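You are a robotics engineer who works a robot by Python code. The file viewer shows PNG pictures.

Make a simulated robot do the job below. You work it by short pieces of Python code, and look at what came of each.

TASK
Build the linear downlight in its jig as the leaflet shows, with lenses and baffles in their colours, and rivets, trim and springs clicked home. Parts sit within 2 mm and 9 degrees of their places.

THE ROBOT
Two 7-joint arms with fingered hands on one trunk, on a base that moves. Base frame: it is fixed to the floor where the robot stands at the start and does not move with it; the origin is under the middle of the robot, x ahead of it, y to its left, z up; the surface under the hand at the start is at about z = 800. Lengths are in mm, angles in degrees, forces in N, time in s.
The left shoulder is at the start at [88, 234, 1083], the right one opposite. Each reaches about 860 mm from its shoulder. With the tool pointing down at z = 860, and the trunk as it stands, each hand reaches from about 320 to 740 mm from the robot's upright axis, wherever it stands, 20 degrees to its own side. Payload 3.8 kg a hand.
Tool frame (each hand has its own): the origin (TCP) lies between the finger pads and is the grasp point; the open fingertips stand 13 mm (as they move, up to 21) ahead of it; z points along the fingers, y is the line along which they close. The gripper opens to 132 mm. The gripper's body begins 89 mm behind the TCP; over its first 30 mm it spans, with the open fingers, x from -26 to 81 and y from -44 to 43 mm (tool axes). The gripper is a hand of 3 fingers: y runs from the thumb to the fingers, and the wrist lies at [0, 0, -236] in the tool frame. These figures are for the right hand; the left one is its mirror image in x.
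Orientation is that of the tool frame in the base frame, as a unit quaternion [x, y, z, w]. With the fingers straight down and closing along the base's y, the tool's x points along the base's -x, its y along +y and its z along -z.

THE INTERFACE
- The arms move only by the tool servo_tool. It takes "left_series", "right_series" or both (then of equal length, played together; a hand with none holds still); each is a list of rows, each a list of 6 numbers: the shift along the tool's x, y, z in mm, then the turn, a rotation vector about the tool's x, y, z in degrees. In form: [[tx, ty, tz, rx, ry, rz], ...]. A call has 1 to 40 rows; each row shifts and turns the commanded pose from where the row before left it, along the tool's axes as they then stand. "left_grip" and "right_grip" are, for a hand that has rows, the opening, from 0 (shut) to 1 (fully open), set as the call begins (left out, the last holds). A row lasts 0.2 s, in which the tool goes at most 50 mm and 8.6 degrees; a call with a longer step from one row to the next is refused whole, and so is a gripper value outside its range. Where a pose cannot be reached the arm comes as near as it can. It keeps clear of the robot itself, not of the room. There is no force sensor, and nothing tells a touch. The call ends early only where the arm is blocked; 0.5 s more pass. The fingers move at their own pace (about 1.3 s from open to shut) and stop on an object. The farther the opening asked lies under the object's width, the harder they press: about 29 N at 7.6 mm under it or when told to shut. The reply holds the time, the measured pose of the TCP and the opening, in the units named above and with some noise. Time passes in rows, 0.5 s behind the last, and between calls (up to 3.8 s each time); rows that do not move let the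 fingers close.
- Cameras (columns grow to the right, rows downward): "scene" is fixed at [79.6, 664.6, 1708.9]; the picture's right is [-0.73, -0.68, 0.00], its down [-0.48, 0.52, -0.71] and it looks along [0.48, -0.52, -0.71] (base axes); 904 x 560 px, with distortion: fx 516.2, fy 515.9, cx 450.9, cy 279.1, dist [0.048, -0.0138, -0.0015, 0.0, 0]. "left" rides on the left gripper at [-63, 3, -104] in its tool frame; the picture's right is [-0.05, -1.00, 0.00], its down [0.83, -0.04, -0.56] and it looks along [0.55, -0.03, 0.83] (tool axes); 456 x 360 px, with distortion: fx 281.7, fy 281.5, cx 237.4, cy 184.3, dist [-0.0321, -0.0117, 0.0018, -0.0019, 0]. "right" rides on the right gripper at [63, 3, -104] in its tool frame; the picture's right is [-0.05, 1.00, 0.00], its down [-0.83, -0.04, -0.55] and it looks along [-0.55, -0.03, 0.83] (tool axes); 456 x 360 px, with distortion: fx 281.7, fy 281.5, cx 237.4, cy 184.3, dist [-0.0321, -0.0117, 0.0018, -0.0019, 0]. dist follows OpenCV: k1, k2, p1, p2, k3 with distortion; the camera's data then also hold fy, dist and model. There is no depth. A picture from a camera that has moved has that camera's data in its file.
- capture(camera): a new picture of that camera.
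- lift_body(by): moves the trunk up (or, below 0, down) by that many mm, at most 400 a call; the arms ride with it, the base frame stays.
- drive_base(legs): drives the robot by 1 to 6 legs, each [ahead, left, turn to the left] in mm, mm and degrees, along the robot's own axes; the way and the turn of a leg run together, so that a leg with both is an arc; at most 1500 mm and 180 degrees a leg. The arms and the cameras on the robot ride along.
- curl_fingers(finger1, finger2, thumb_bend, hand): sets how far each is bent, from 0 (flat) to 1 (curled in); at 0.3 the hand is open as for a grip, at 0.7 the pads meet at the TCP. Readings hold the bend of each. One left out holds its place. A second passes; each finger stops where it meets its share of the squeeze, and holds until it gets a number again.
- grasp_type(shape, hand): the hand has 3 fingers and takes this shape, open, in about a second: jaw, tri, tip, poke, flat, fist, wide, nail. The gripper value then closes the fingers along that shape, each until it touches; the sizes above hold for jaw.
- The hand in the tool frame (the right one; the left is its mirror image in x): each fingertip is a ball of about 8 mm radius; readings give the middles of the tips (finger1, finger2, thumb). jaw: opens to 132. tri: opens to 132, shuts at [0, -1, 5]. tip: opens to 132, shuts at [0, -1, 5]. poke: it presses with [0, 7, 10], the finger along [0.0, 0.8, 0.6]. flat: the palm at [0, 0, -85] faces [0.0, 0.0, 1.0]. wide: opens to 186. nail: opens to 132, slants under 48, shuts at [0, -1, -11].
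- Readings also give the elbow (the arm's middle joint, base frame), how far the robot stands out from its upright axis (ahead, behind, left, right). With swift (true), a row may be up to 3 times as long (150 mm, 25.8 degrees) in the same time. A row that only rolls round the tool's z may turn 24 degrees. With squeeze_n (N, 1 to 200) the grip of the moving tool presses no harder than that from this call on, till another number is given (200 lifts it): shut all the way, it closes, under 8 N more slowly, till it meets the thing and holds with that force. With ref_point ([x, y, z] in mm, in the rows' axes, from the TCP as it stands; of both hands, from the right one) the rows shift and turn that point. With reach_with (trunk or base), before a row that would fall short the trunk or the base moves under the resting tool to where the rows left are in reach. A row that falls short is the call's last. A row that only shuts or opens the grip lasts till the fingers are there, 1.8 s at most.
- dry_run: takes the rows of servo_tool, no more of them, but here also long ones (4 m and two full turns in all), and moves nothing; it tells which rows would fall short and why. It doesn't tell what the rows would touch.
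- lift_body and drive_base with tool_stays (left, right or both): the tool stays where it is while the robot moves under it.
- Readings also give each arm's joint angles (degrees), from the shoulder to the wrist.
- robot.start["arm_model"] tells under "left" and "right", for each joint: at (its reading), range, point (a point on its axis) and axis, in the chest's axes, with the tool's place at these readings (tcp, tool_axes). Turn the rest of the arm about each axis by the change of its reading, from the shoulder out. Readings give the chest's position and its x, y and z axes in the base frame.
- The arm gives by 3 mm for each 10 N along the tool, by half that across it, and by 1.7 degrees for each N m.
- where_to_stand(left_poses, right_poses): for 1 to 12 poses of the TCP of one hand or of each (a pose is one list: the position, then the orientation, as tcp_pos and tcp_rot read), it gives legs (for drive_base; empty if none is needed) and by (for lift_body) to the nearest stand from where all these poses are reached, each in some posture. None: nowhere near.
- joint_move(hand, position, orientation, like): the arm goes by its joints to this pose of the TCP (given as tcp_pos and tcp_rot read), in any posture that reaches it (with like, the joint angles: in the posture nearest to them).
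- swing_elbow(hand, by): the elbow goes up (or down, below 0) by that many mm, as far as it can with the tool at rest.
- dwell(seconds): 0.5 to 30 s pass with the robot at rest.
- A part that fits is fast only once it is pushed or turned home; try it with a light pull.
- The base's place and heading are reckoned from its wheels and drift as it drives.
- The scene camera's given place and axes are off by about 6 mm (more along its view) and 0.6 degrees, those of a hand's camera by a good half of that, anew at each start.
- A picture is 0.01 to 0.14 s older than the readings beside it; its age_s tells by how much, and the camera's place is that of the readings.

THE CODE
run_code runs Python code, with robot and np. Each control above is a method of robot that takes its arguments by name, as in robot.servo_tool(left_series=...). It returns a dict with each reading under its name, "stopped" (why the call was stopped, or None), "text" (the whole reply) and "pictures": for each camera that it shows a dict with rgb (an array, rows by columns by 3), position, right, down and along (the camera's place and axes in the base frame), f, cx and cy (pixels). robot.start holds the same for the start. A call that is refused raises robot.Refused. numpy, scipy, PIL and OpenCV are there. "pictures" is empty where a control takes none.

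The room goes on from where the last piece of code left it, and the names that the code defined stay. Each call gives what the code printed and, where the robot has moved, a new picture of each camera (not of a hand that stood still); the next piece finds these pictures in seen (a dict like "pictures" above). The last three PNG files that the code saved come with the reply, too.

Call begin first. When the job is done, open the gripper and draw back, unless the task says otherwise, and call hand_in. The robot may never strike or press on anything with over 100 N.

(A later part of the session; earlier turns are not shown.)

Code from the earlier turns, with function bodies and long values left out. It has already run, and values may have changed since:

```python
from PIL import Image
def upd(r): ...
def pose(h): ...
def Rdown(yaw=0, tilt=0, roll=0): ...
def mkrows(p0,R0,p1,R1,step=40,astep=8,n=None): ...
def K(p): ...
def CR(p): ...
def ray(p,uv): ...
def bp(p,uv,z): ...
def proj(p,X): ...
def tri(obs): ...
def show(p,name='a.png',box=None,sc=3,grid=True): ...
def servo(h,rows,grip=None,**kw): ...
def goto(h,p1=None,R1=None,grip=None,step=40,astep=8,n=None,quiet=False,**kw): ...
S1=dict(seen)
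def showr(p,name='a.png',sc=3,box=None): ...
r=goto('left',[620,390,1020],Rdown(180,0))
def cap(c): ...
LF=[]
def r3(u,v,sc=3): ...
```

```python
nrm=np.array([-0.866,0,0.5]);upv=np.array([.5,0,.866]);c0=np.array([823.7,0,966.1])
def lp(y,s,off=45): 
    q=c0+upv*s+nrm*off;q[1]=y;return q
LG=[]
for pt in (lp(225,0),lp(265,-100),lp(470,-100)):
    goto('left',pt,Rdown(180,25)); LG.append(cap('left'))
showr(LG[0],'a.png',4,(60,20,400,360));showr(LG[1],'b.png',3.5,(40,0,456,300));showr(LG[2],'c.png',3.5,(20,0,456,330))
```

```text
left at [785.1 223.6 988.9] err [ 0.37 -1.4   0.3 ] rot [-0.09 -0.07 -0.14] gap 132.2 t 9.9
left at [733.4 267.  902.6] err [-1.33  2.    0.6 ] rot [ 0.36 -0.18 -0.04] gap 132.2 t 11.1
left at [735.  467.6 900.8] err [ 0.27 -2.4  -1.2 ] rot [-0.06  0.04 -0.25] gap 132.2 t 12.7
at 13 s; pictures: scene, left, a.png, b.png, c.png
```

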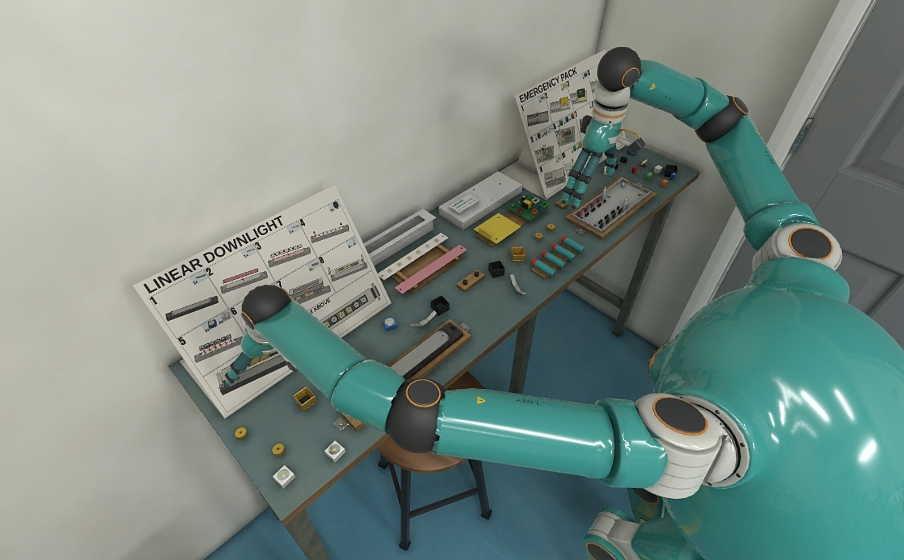

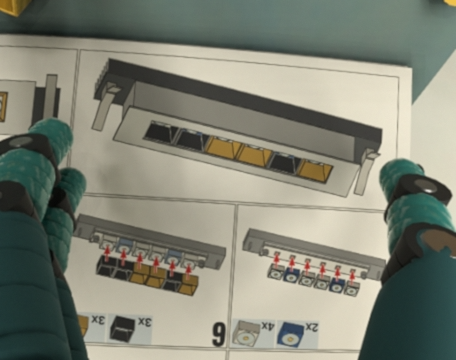

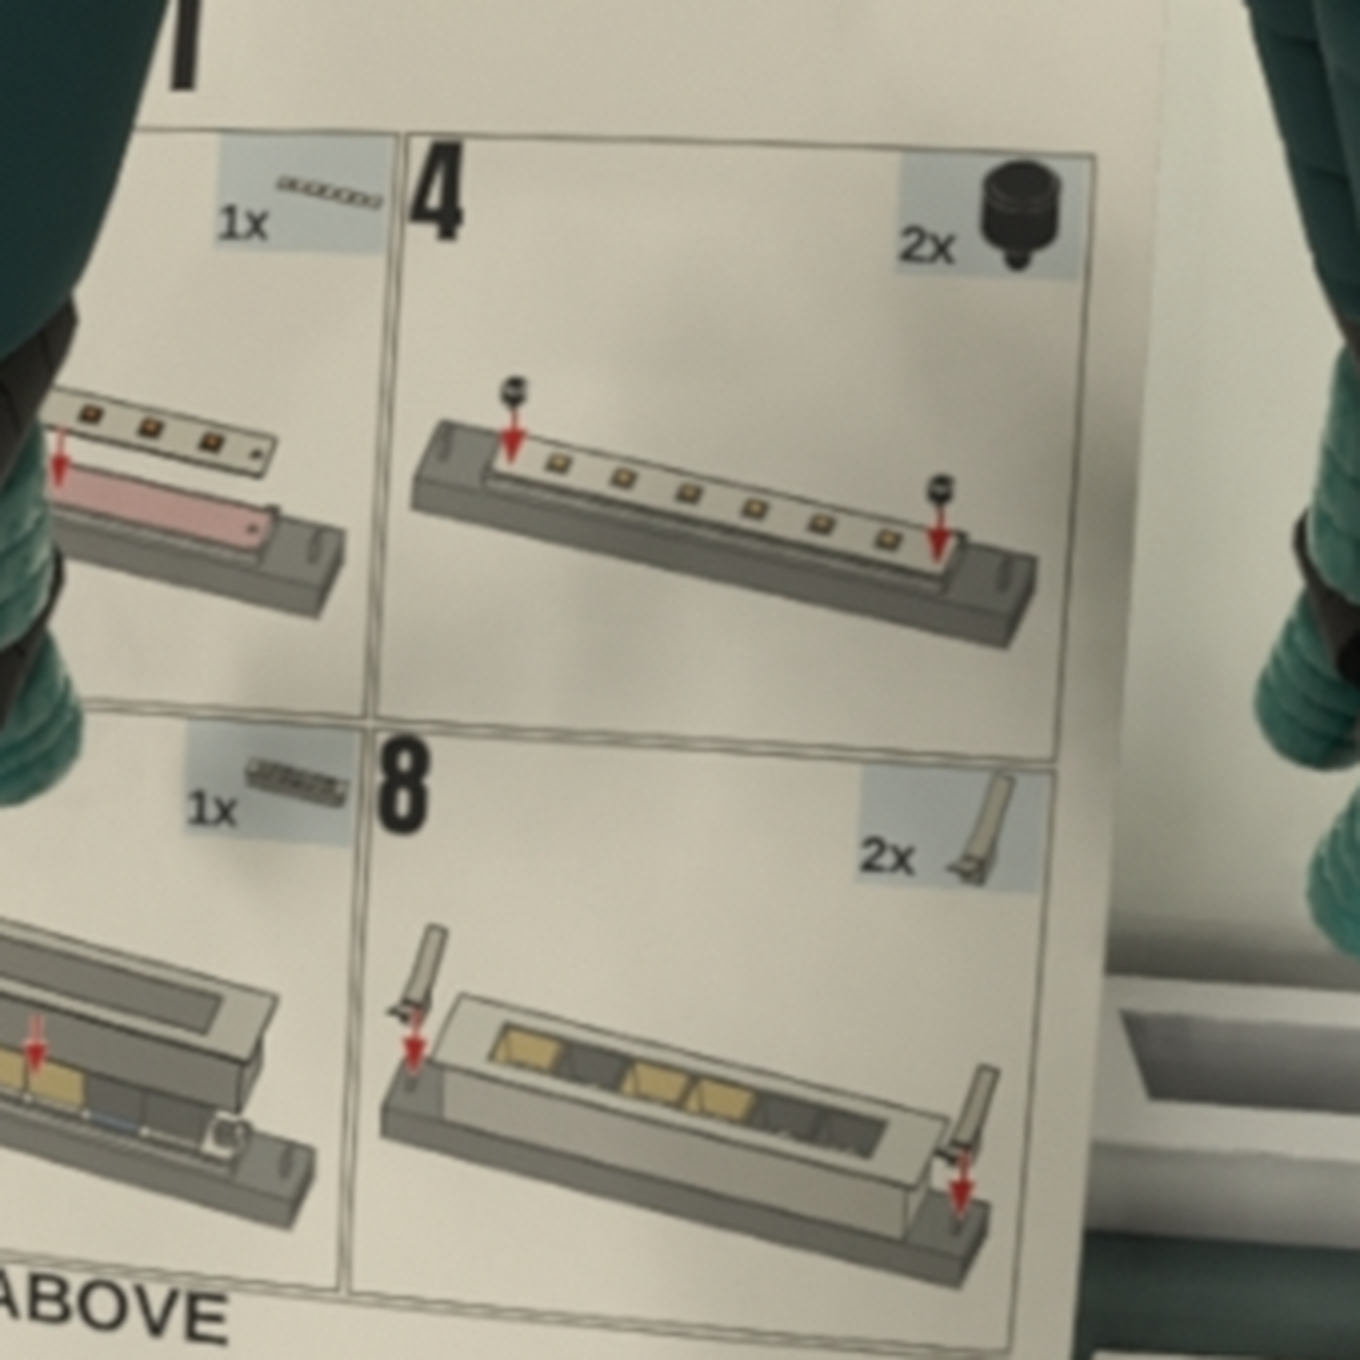

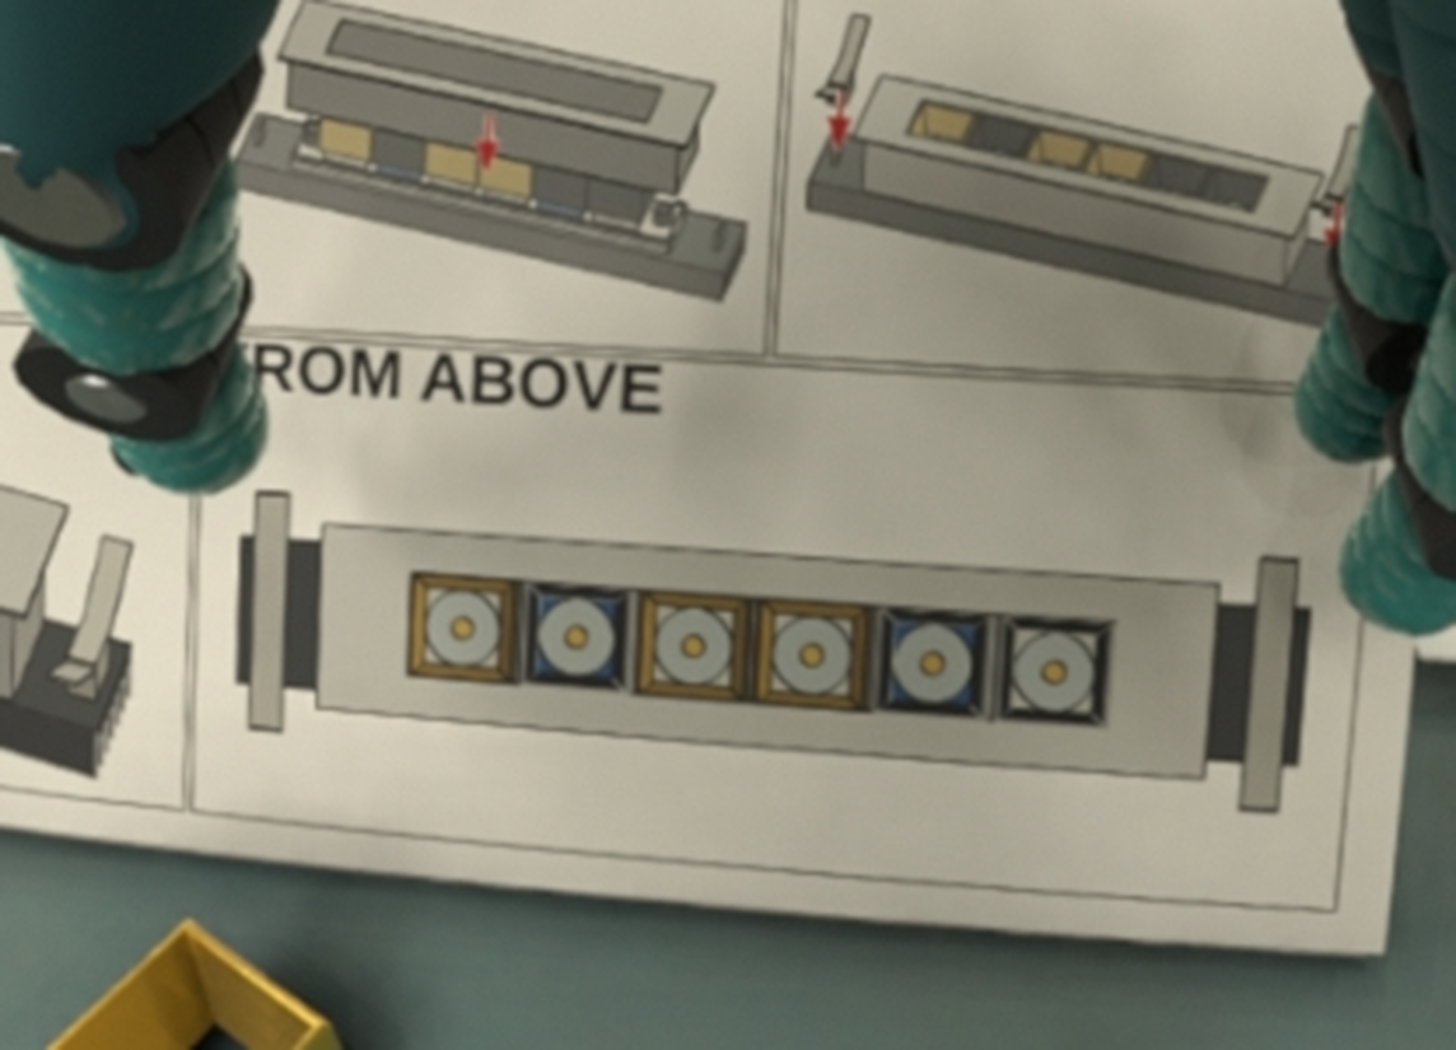

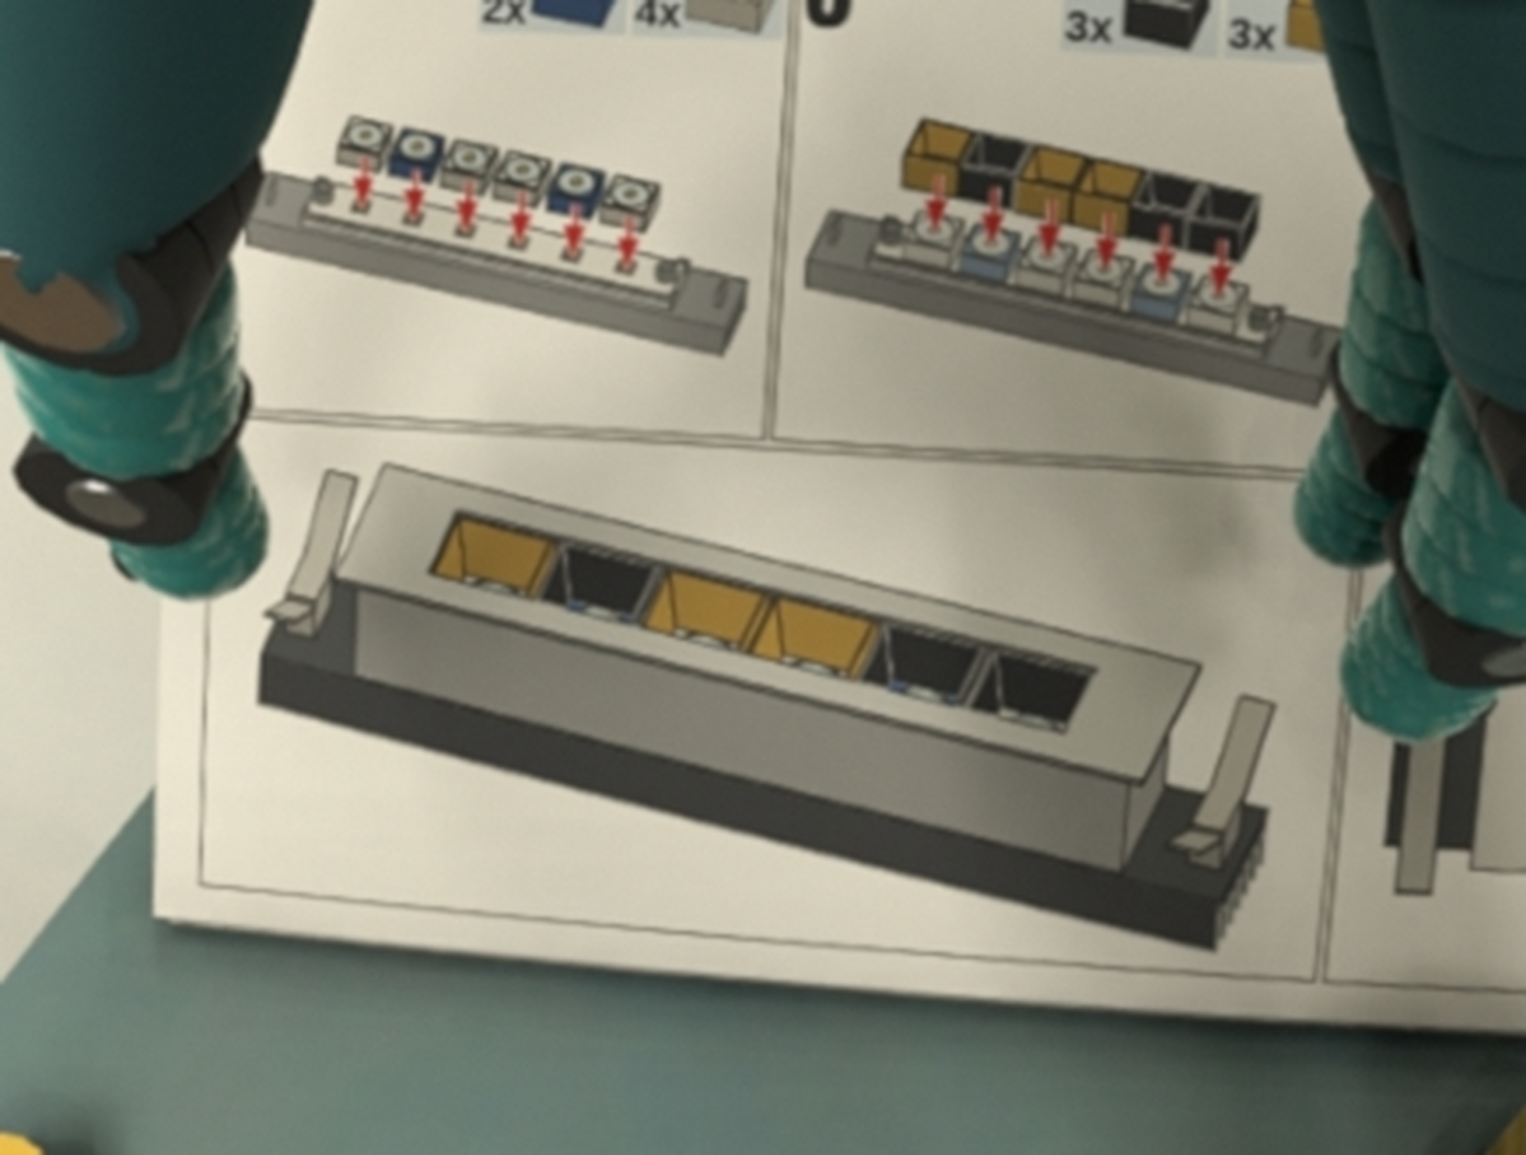

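```python
goto('left',[640,470,1000],Rdown(180,10))
SV=[]
def snap(h,lst=SV):
    r=robot.capture(camera=h);upd(r);p=dict(r['pictures'][h]);p['tcp']=pose(h);p['hand']=h;lst.append(p);return p
goto('left',[560,250,980],Rdown(180,-15));p=snap('left');showr(p,'a.png')
goto('left',[640,70,980],Rdown(180,-15));p=snap('left');showr(p,'b.png')
goto('left',[560,250,1050],Rdown(180,0))
r=robot.dry_run(right_series=mkrows(*pose('right'),[520,-600,1080],Rdown(0),n=4));print(r['text'])
```

```text
left at [ 639.8  471.5 1000.8] err [-0.2  1.5  0.8] rot [-0.02 -0.21  0.23] gap 132.2 t 13.9
left at [559.7 250.9 980.6] err [-0.3  0.9  0.6] rot [-0.11  0.29  0.01] gap 132.2 t 15.5
left at [623.8 105.2 979. ] err [-16.2  35.2  -1. ] rot [ 0.11  0.17 -0.01] gap 132.2 t 17.1
left at [ 559.5  248.6 1049.8] err [-0.5 -1.4 -0.2] rot [-0.11 -0.46 -0.11] gap 132.2 t 18.9
every row is in reach
right fingertips at the last pose, as now bent (base frame): [[508.0, -525.0, 1076.0], [532.0, -525.0, 1076.0], [520.0, -674.0, 1077.0]]
at 19 s; pictures: scene, left, a.png, b.png
```

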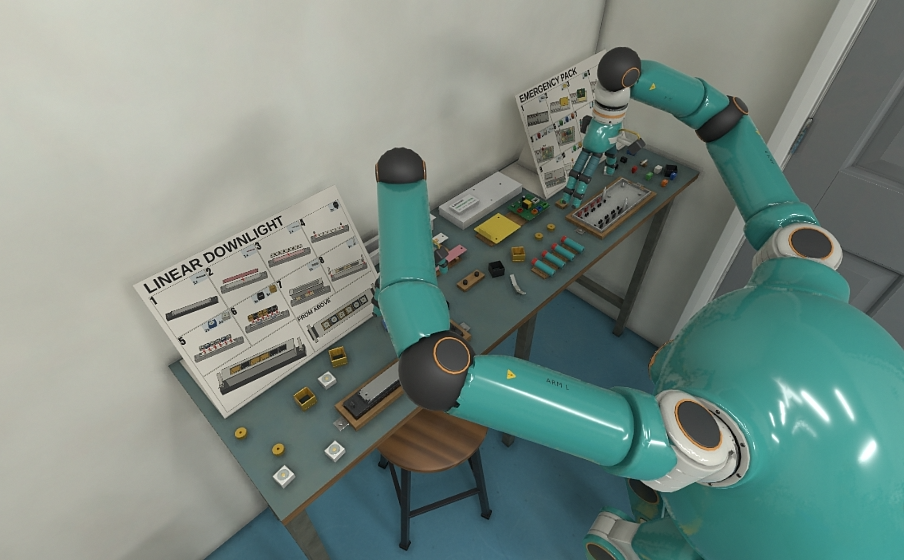

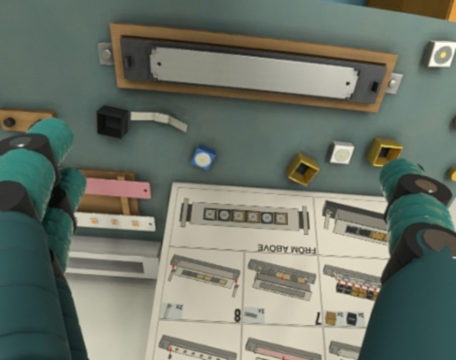

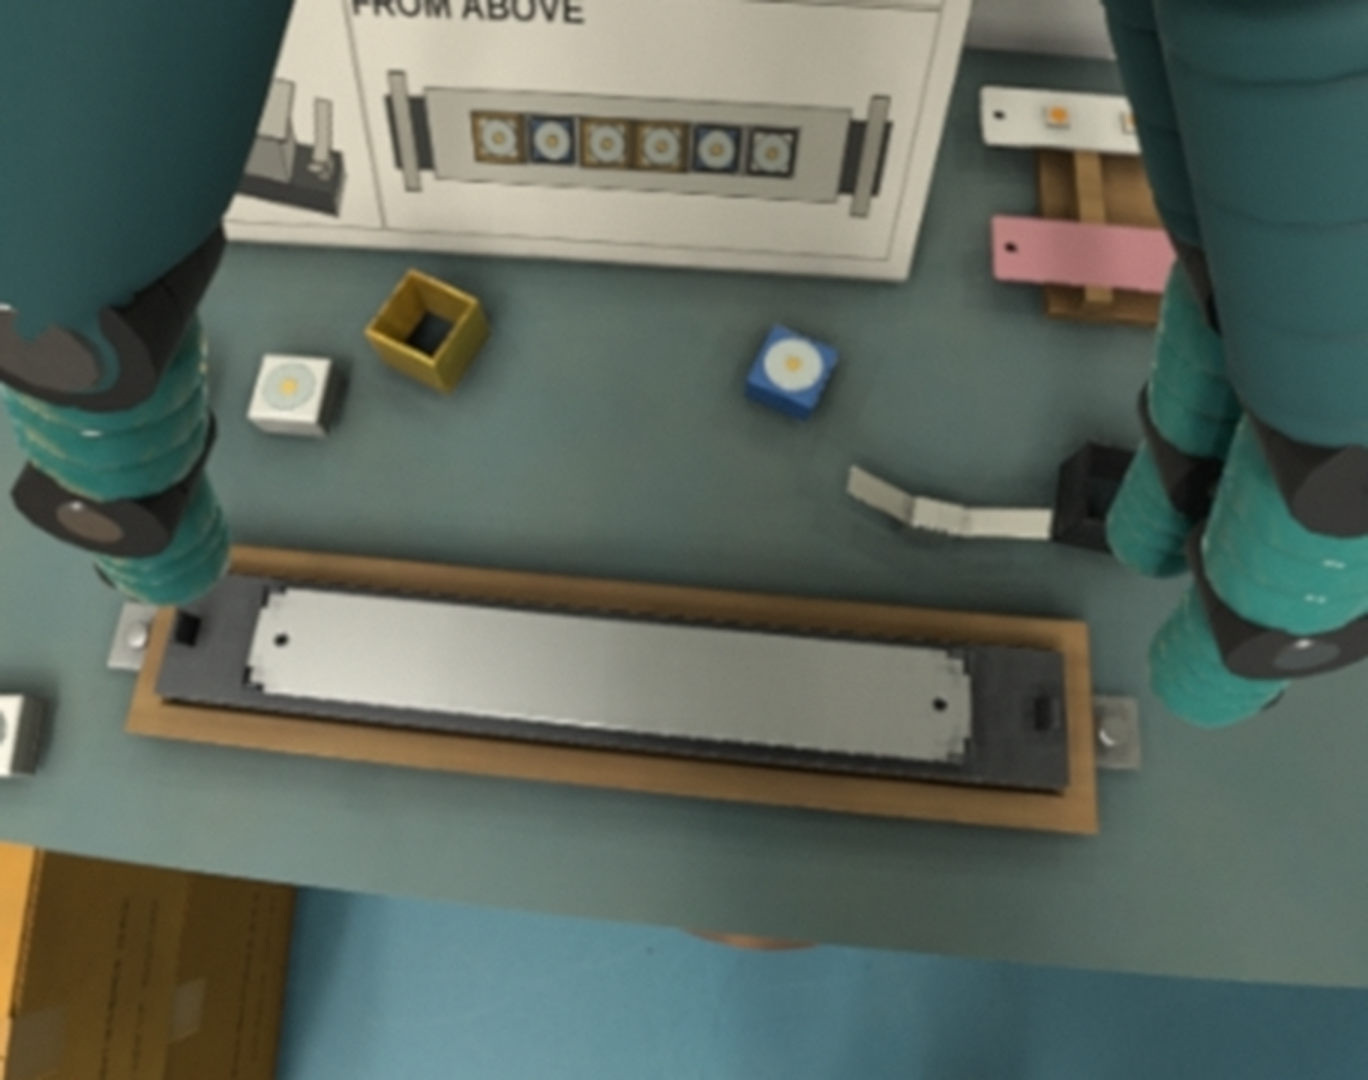

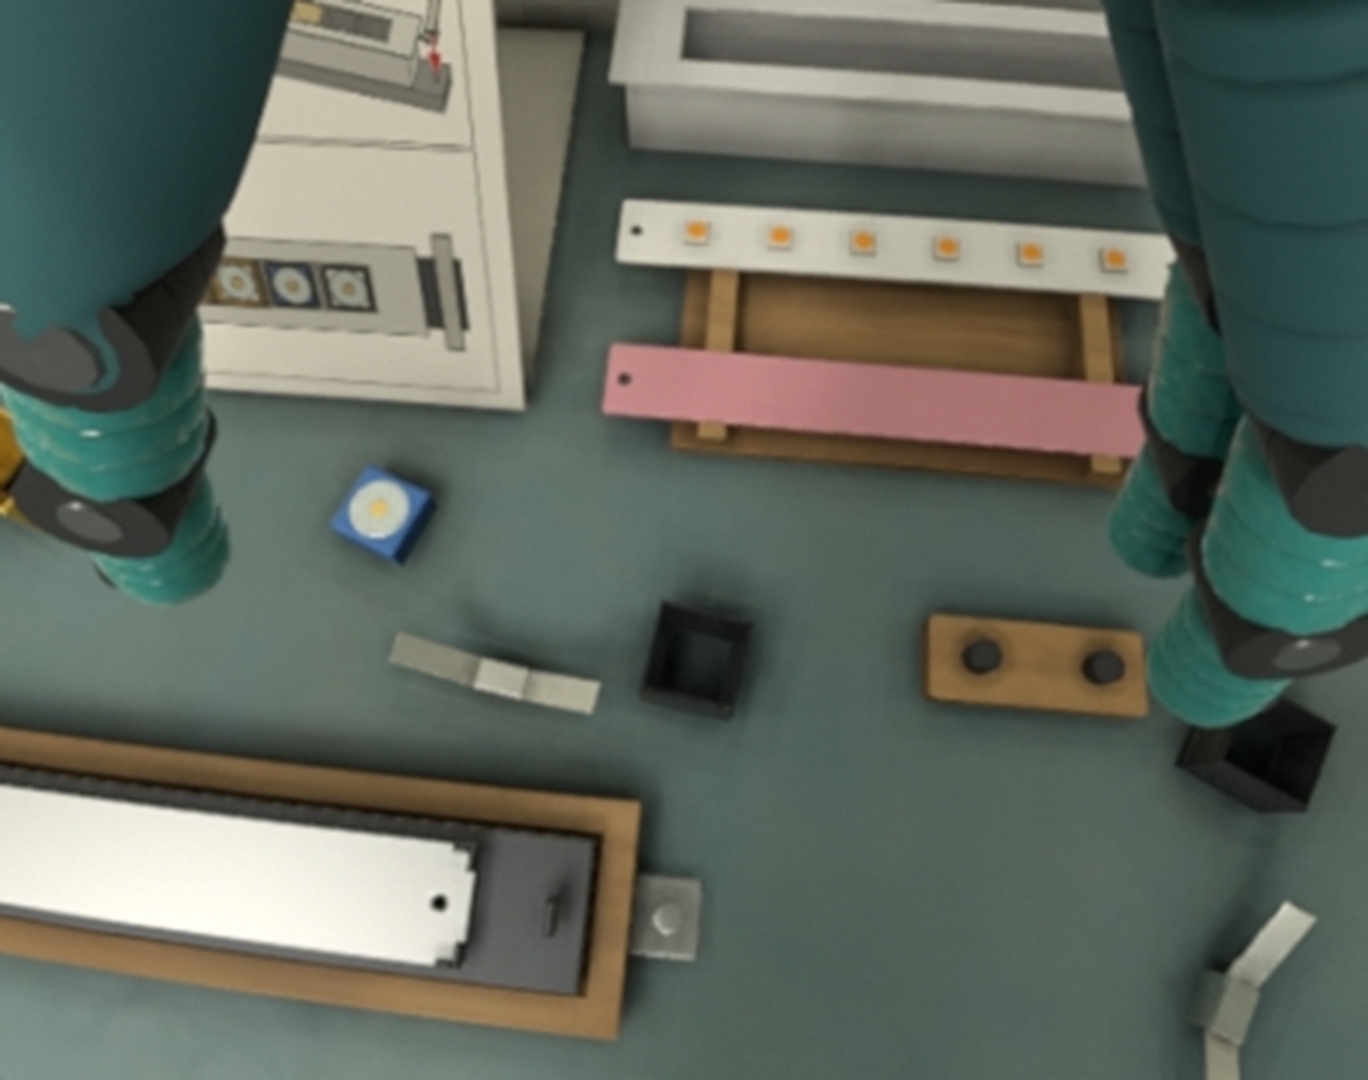

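```python
goto('right',[520,-600,1080],Rdown(0));p=snap('right');showr(p,'a.png')
show(cap('scene'),'b.png',(480,110,720,300),5)
print(bp(seen['scene'],(668,170),810),bp(seen['scene'],(700,175),800))
```

```text
right at [ 518.7 -599.5 1080.7] err [-1.3  0.5  0.7] rot [ 0.34 -0.11  0.  ] gap 131.7 t 21.6
[ 524.84 -799.04  810.  ] [ 445.27 -854.32  800.  ]
at 22 s; pictures: scene, right, a.png, b.png
```

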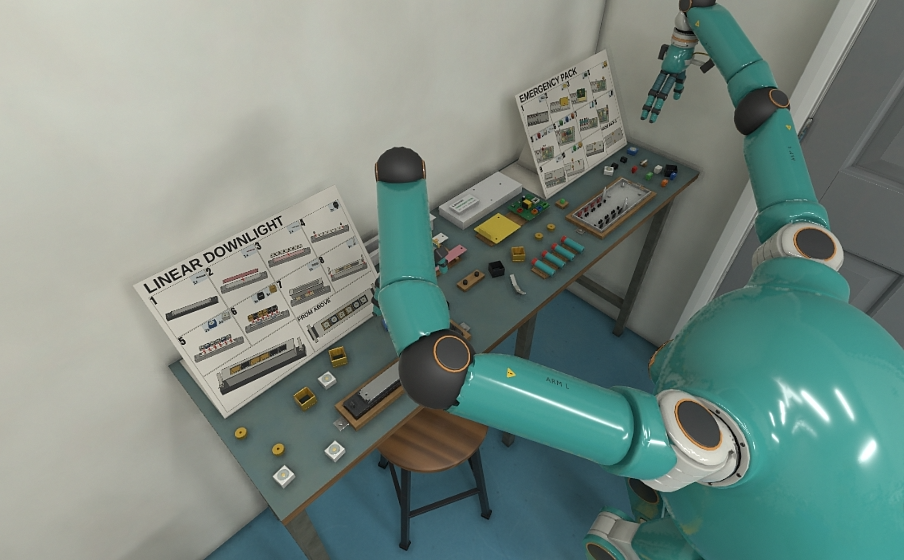

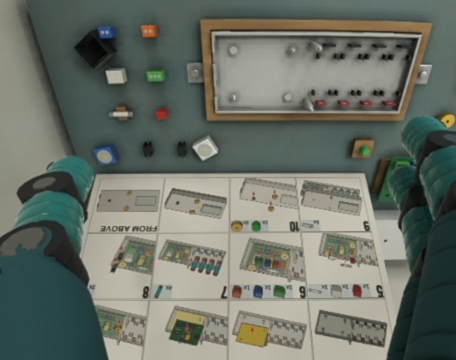

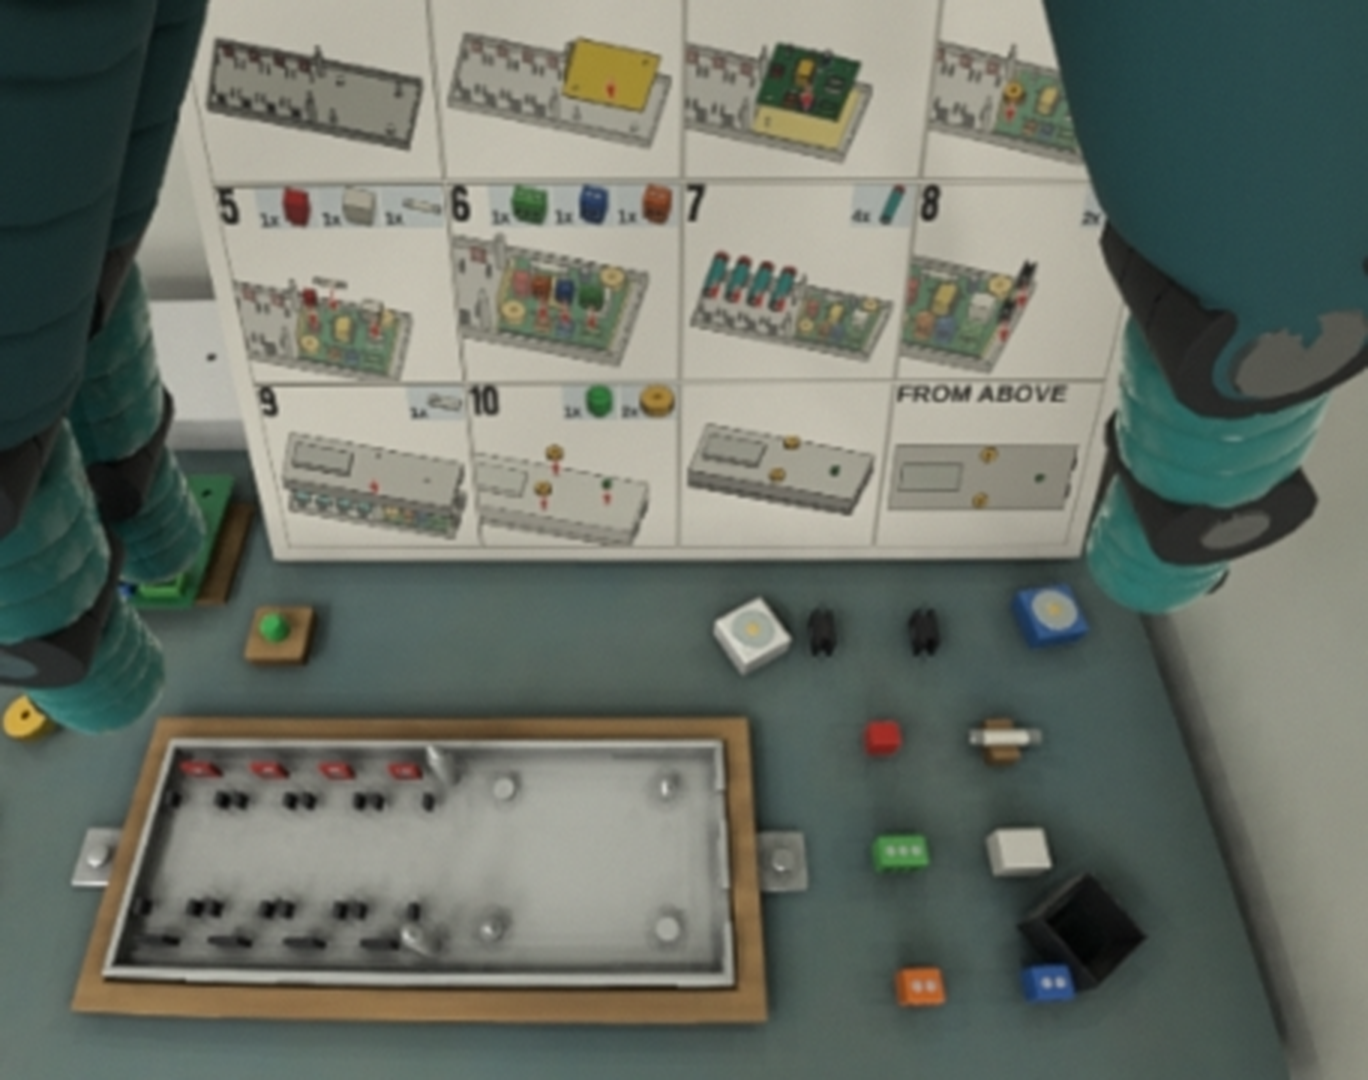

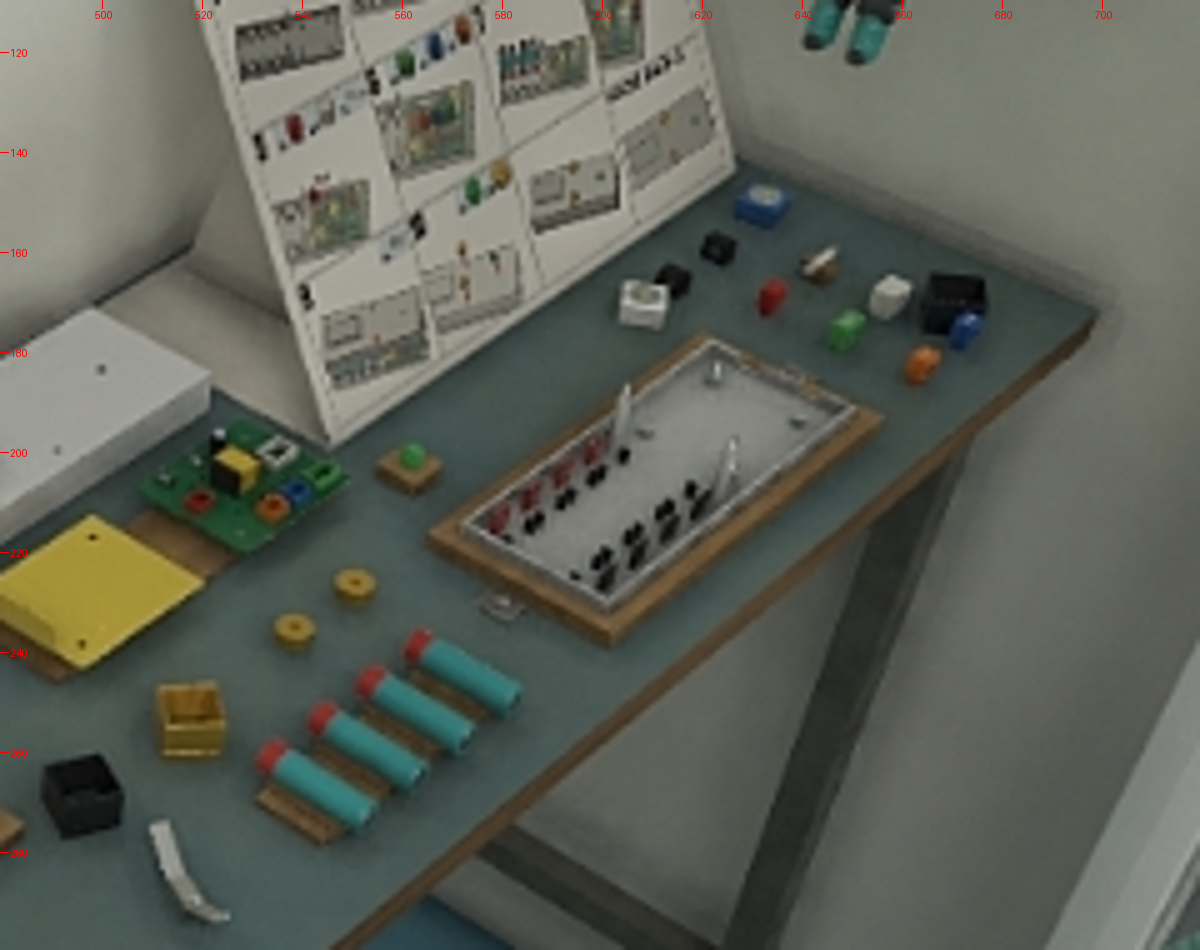

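```python
Z6=[0,0,0,0,0,0]
def grip(h,g,n=1,**kw):
    r=servo(h,[Z6]*n,g,**kw);return r
def shape(h,s): return upd(robot.grasp_type(shape=s,hand=h))
ims=[]
for s in ('jaw','tri','tip','nail'):
    shape('left',s);row=[]
    for g in (0.35,0.2,0.08):
        r=grip('left',g);print(s,g,r['left_finger_gap'],r['left_fingertips'],r['left_bend'],r['time'])
        row.append(cap('left')['rgb'])
    ims.append(np.hstack(row))
Image.fromarray(np.vstack(ims)).save('a.png')
```

```text
jaw 0.35 45.6 [[-11.4, 31.4, 4.7], [11.8, 31.2, 5.2], [0.1, -31.6, 4.2]] [0.56, 0.56, 0.56] 24.7
jaw 0.2 26.6 [[-11.3, 20.7, 4.6], [12.3, 21.2, 5.0], [0.2, -21.5, 3.7]] [0.62, 0.62, 0.62] 26.0
jaw 0.08 10.8 [[-12.6, 11.9, 5.3], [11.5, 12.3, 4.8], [0.2, -13.1, 3.1]] [0.68, 0.68, 0.67] 27.5
tri 0.35 45.3 [[-11.7, 30.4, 4.7], [12.4, 29.6, 5.6], [-0.2, -32.3, 3.8]] [0.57, 0.57, 0.56] 30.6
tri 0.2 25.8 [[-11.7, 22.2, 6.1], [12.3, 21.7, 5.5], [0.0, -21.9, 3.7]] [0.62, 0.62, 0.62] 31.9
tri 0.08 9.7 [[-12.2, 10.6, 3.8], [12.1, 9.6, 3.9], [-0.1, -10.7, 2.8]] [0.69, 0.69, 0.67] 33.2
tip 0.35 46.3 [[-12.0, 30.9, 5.0], [12.0, 31.6, 5.0], [0.3, -32.1, 3.9]] [0.56, 0.56, 0.56] 36.3
tip 0.2 27.3 [[-11.6, 21.9, 4.2], [12.3, 22.1, 4.0], [0.1, -21.4, 3.2]] [0.62, 0.62, 0.62] 37.3
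tip 0.08 11.0 [[-11.5, 13.1, 4.6], [11.9, 12.9, 4.6], [-0.5, -12.7, 4.1]] [0.67, 0.67, 0.67] 38.6
nail 0.35 47.4 [[-12.6, 29.8, -11.6], [12.2, 29.5, -10.7], [0.3, -33.6, -10.1]] [0.6, 0.6, 0.42] 41.8
nail 0.2 25.9 [[-11.7, 20.1, -12.4], [11.3, 20.5, -11.9], [-0.5, -21.6, -13.4]] [0.69, 0.69, 0.51] 43.3
nail 0.08 11.0 [[-12.1, 12.1, -10.8], [12.8, 13.5, -11.2], [0.8, -13.9, -13.1]] [0.73, 0.72, 0.56] 44.6
at 45 s; pictures: scene, left, a.png
```

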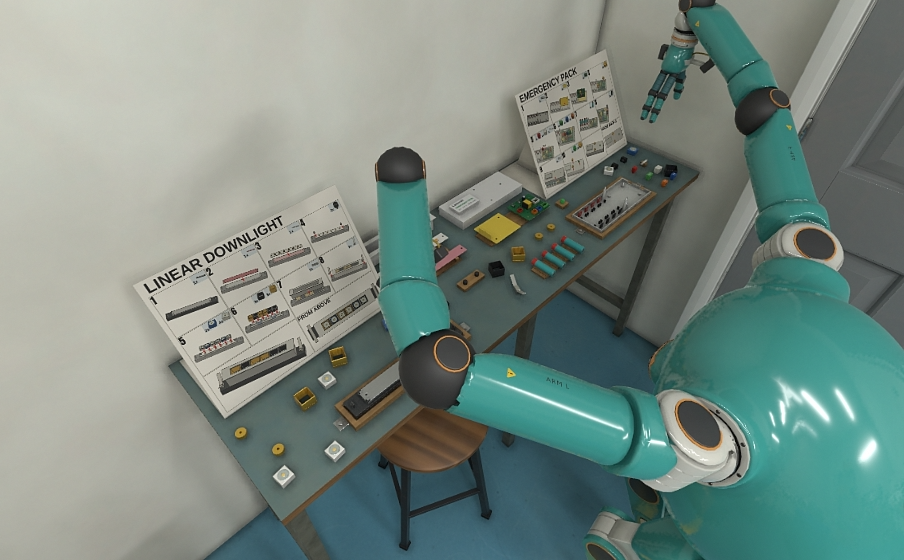

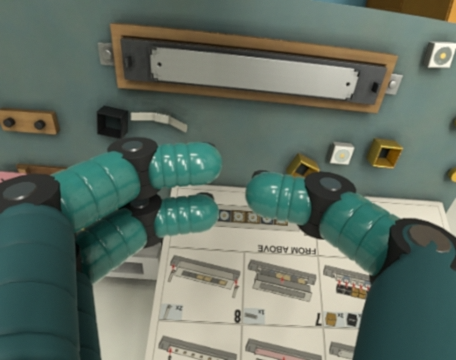

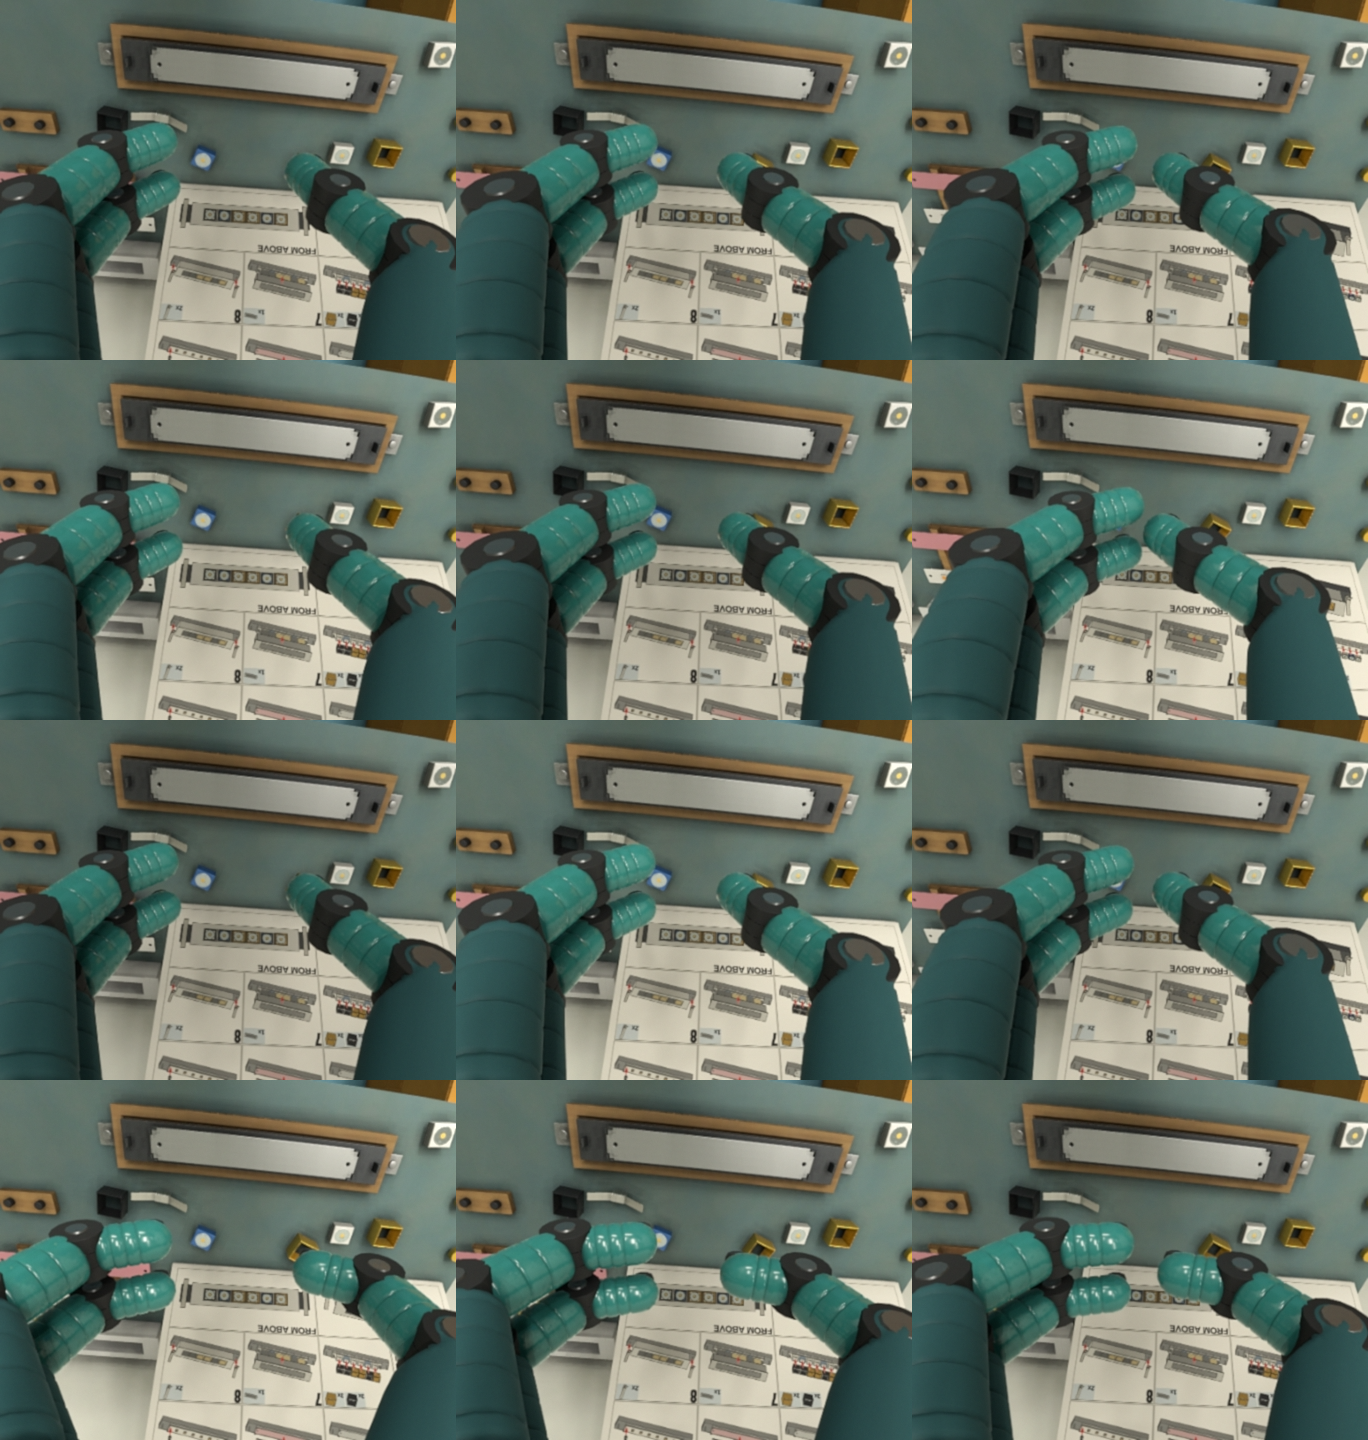

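```python
shape('left','jaw')
for i in range(5):
    r=robot.capture(camera='left');print(r.get('left_tcp_pos'),r.get('left_tcp_rot'),r['pictures']['left']['position'],r['pictures']['left']['along'],r.get('time'))
print(r['text'])
for i in range(4): goto('left',[560,250,1000],Rdown(180,0))
for i in range(3): goto('left',[560,300,1000],Rdown(150,0))
for i in range(3): r=grip('left',None); print(r['left_tcp_pos'],r['left_tcp_rot'])
```

```text
None None [ 496.   244.4 1153.5] [ 0.56  0.03 -0.83] None
None None [ 496.   244.4 1153.5] [ 0.56  0.03 -0.83] None
None None [ 496.   244.4 1153.5] [ 0.56  0.03 -0.83] None
None None [ 496.   244.4 1153.5] [ 0.56  0.03 -0.83] None
None None [ 496.   244.4 1153.5] [ 0.56  0.03 -0.83] None
taken
left at [561.7 250.1 998.5] err [ 1.7  0.1 -1.5] rot [-0.11 -0.23 -0.11] gap 131.2 t 46.4
left at [ 560.   249.7 1001.4] err [ 0.  -0.3  1.4] rot [ 0.34  0.23 -0.11] gap 131.2 t 47.0
left at [559.7 250.7 999.7] err [-0.3  0.7 -0.3] rot [-0.46  0.11  0.46] gap 131.2 t 47.5
left at [ 560.2  249.4 1000.5] err [ 0.2 -0.6  0.5] rot [ 0.34  0.11 -0.23] gap 131.2 t 48.0
left at [559.9 298.8 999.6] err [-0.1 -1.2 -0.4] rot [-0.25 -0.05 -0.16] gap 131.2 t 49.3
left at [560.5 300.2 999.9] err [ 0.5  0.2 -0.1] rot [-0.17 -0.19 -0.02] gap 131.2 t 49.8
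left at [ 560.6  301.3 1000. ] err [0.6 1.3 0. ] rot [ 0.17  0.19 -0.02] gap 131.2 t 50.2
[560.6, 301.4, 999.9] [0.966, -0.259, -0.002, -0.001]
[560.6, 301.2, 999.9] [0.966, -0.259, -0.002, -0.001]
[560.6, 301.2, 999.9] [0.966, -0.259, -0.002, -0.001]
at 51 s; pictures: scene, left
```

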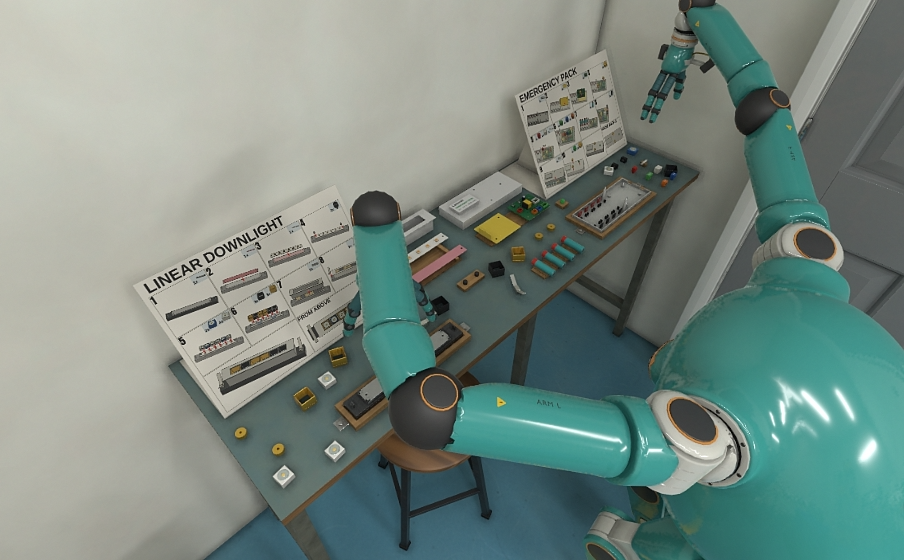

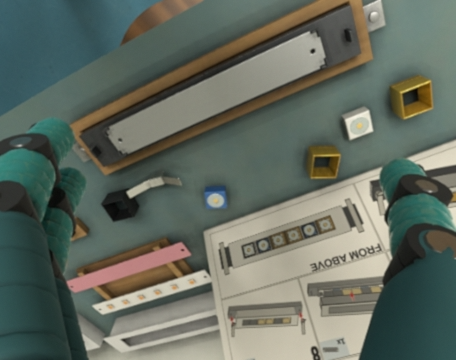

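```python
def dwell(s=0.5): return upd(robot.dwell(seconds=s))
def rel(h,d,n=1,**kw):
    p,R=pose(h);t=R.inv().apply(np.array(d,float)/n)
    return servo(h,[[float(x) for x in t]+[0,0,0]]*n,**kw)
def pr(r,h='left'): print(r['time'],r[h+'_tcp_pos'],r[h+'_tcp_rot'],r['chest position'])
for d in ([0,-40,0],[0,0,-20],[1,0,0],[1,0,0],[0,0.5,0],[0,0.5,0],[0,0.5,0],[0,-0.5,0],[0,0,-1],[0,0,-1]):
    print('move',d);pr(rel('left',d))
    for i in range(2): pr(dwell(0.5))
```

```text
move [0, -40, 0]
51.9 [559.9, 261.1, 999.9] [0.966, -0.259, -0.002, -0.001] [41.0, 1.3, 1073.6]
52.4 [560.0, 260.8, 999.9] [0.966, -0.259, -0.002, -0.001] [41.1, 0.8, 1073.6]
52.9 [560.1, 260.8, 999.8] [0.966, -0.259, -0.002, -0.001] [42.2, 0.3, 1072.2]
move [0, 0, -20]
53.6 [559.9, 261.3, 979.7] [0.966, -0.259, -0.002, -0.001] [42.2, 0.3, 1072.2]
54.1 [560.3, 261.0, 980.1] [0.966, -0.259, -0.002, -0.001] [42.2, 0.3, 1072.2]
54.6 [560.3, 260.9, 980.2] [0.966, -0.259, -0.002, -0.001] [42.2, 0.3, 1072.2]
move [1, 0, 0]
55.0 [561.7, 260.2, 980.3] [0.966, -0.259, -0.002, -0.001] [42.2, 0.3, 1072.2]
55.5 [561.7, 260.3, 980.2] [0.966, -0.259, -0.002, -0.001] [42.2, 0.3, 1072.2]
56.0 [561.7, 260.3, 980.2] [0.966, -0.259, -0.002, -0.001] [42.2, 0.3, 1072.2]
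move [1, 0, 0]
56.3 [561.7, 260.3, 980.3] [0.966, -0.259, -0.002, -0.001] [42.2, 0.3, 1072.2]
56.8 [561.7, 260.3, 980.3] [0.966, -0.259, -0.002, -0.001] [42.2, 0.3, 1072.2]
57.3 [561.7, 260.3, 980.3] [0.966, -0.259, -0.002, -0.001] [42.2, 0.3, 1072.2]
move [0, 0.5, 0]
57.7 [562.8, 262.8, 981.5] [0.966, -0.259, -0.002, -0.001] [42.2, 0.3, 1072.2]
58.2 [562.7, 262.8, 981.3] [0.966, -0.259, -0.002, -0.001] [42.2, 0.3, 1072.2]
58.7 [562.7, 262.7, 981.3] [0.966, -0.259, -0.002, -0.001] [42.2, 0.3, 1072.2]
move [0, 0.5, 0]
59.3 [561.4, 262.2, 981.1] [0.966, -0.259, -0.002, -0.001] [42.2, 0.3, 1072.2]
59.8 [561.3, 262.3, 981.0] [0.966, -0.259, -0.002, -0.001] [42.2, 0.3, 1072.2]
60.3 [561.3, 262.3, 980.9] [0.966, -0.259, -0.002, -0.001] [42.2, 0.3, 1072.2]
move [0, 0.5, 0]
60.6 [561.3, 262.2, 981.0] [0.966, -0.259, -0.002, -0.001] [42.2, 0.3, 1072.2]
61.1 [561.4, 262.2, 981.0] [0.966, -0.259, -0.002, -0.001] [42.2, 0.3, 1072.2]
61.6 [561.3, 262.2, 981.0] [0.966, -0.259, -0.002, -0.001] [42.2, 0.3, 1072.2]
move [0, -0.5, 0]
61.9 [561.3, 262.2, 981.0] [0.966, -0.259, -0.002, -0.001] [42.2, 0.3, 1072.2]
62.4 [561.3, 262.2, 981.0] [0.966, -0.259, -0.002, -0.001] [42.2, 0.3, 1072.2]
62.9 [561.3, 262.2, 981.0] [0.966, -0.259, -0.002, -0.001] [42.2, 0.3, 1072.2]
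move [0, 0, -1]
63.3 [562.3, 262.3, 979.2] [0.966, -0.259, -0.002, -0.001] [42.2, 0.3, 1072.2]
63.8 [562.3, 262.3, 979.1] [0.966, -0.259, -0.002, -0.001] [42.2, 0.3, 1072.2]
64.3 [562.3, 262.4, 979.2] [0.966, -0.259, -0.002, -0.001] [42.2, 0.3, 1072.2]
move [0, 0, -1]
64.9 [561.3, 262.8, 978.0] [0.966, -0.259, -0.002, -0.001] [42.2, 0.3, 1072.2]
65.4 [561.2, 262.8, 978.0] [0.966, -0.259, -0.002, -0.001] [42.2, 0.3, 1072.2]
65.9 [561.2, 262.9, 978.1] [0.966, -0.259, -0.002, -0.001] [42.2, 0.3, 1072.2]
at 66 s; pictures: scene, left
```

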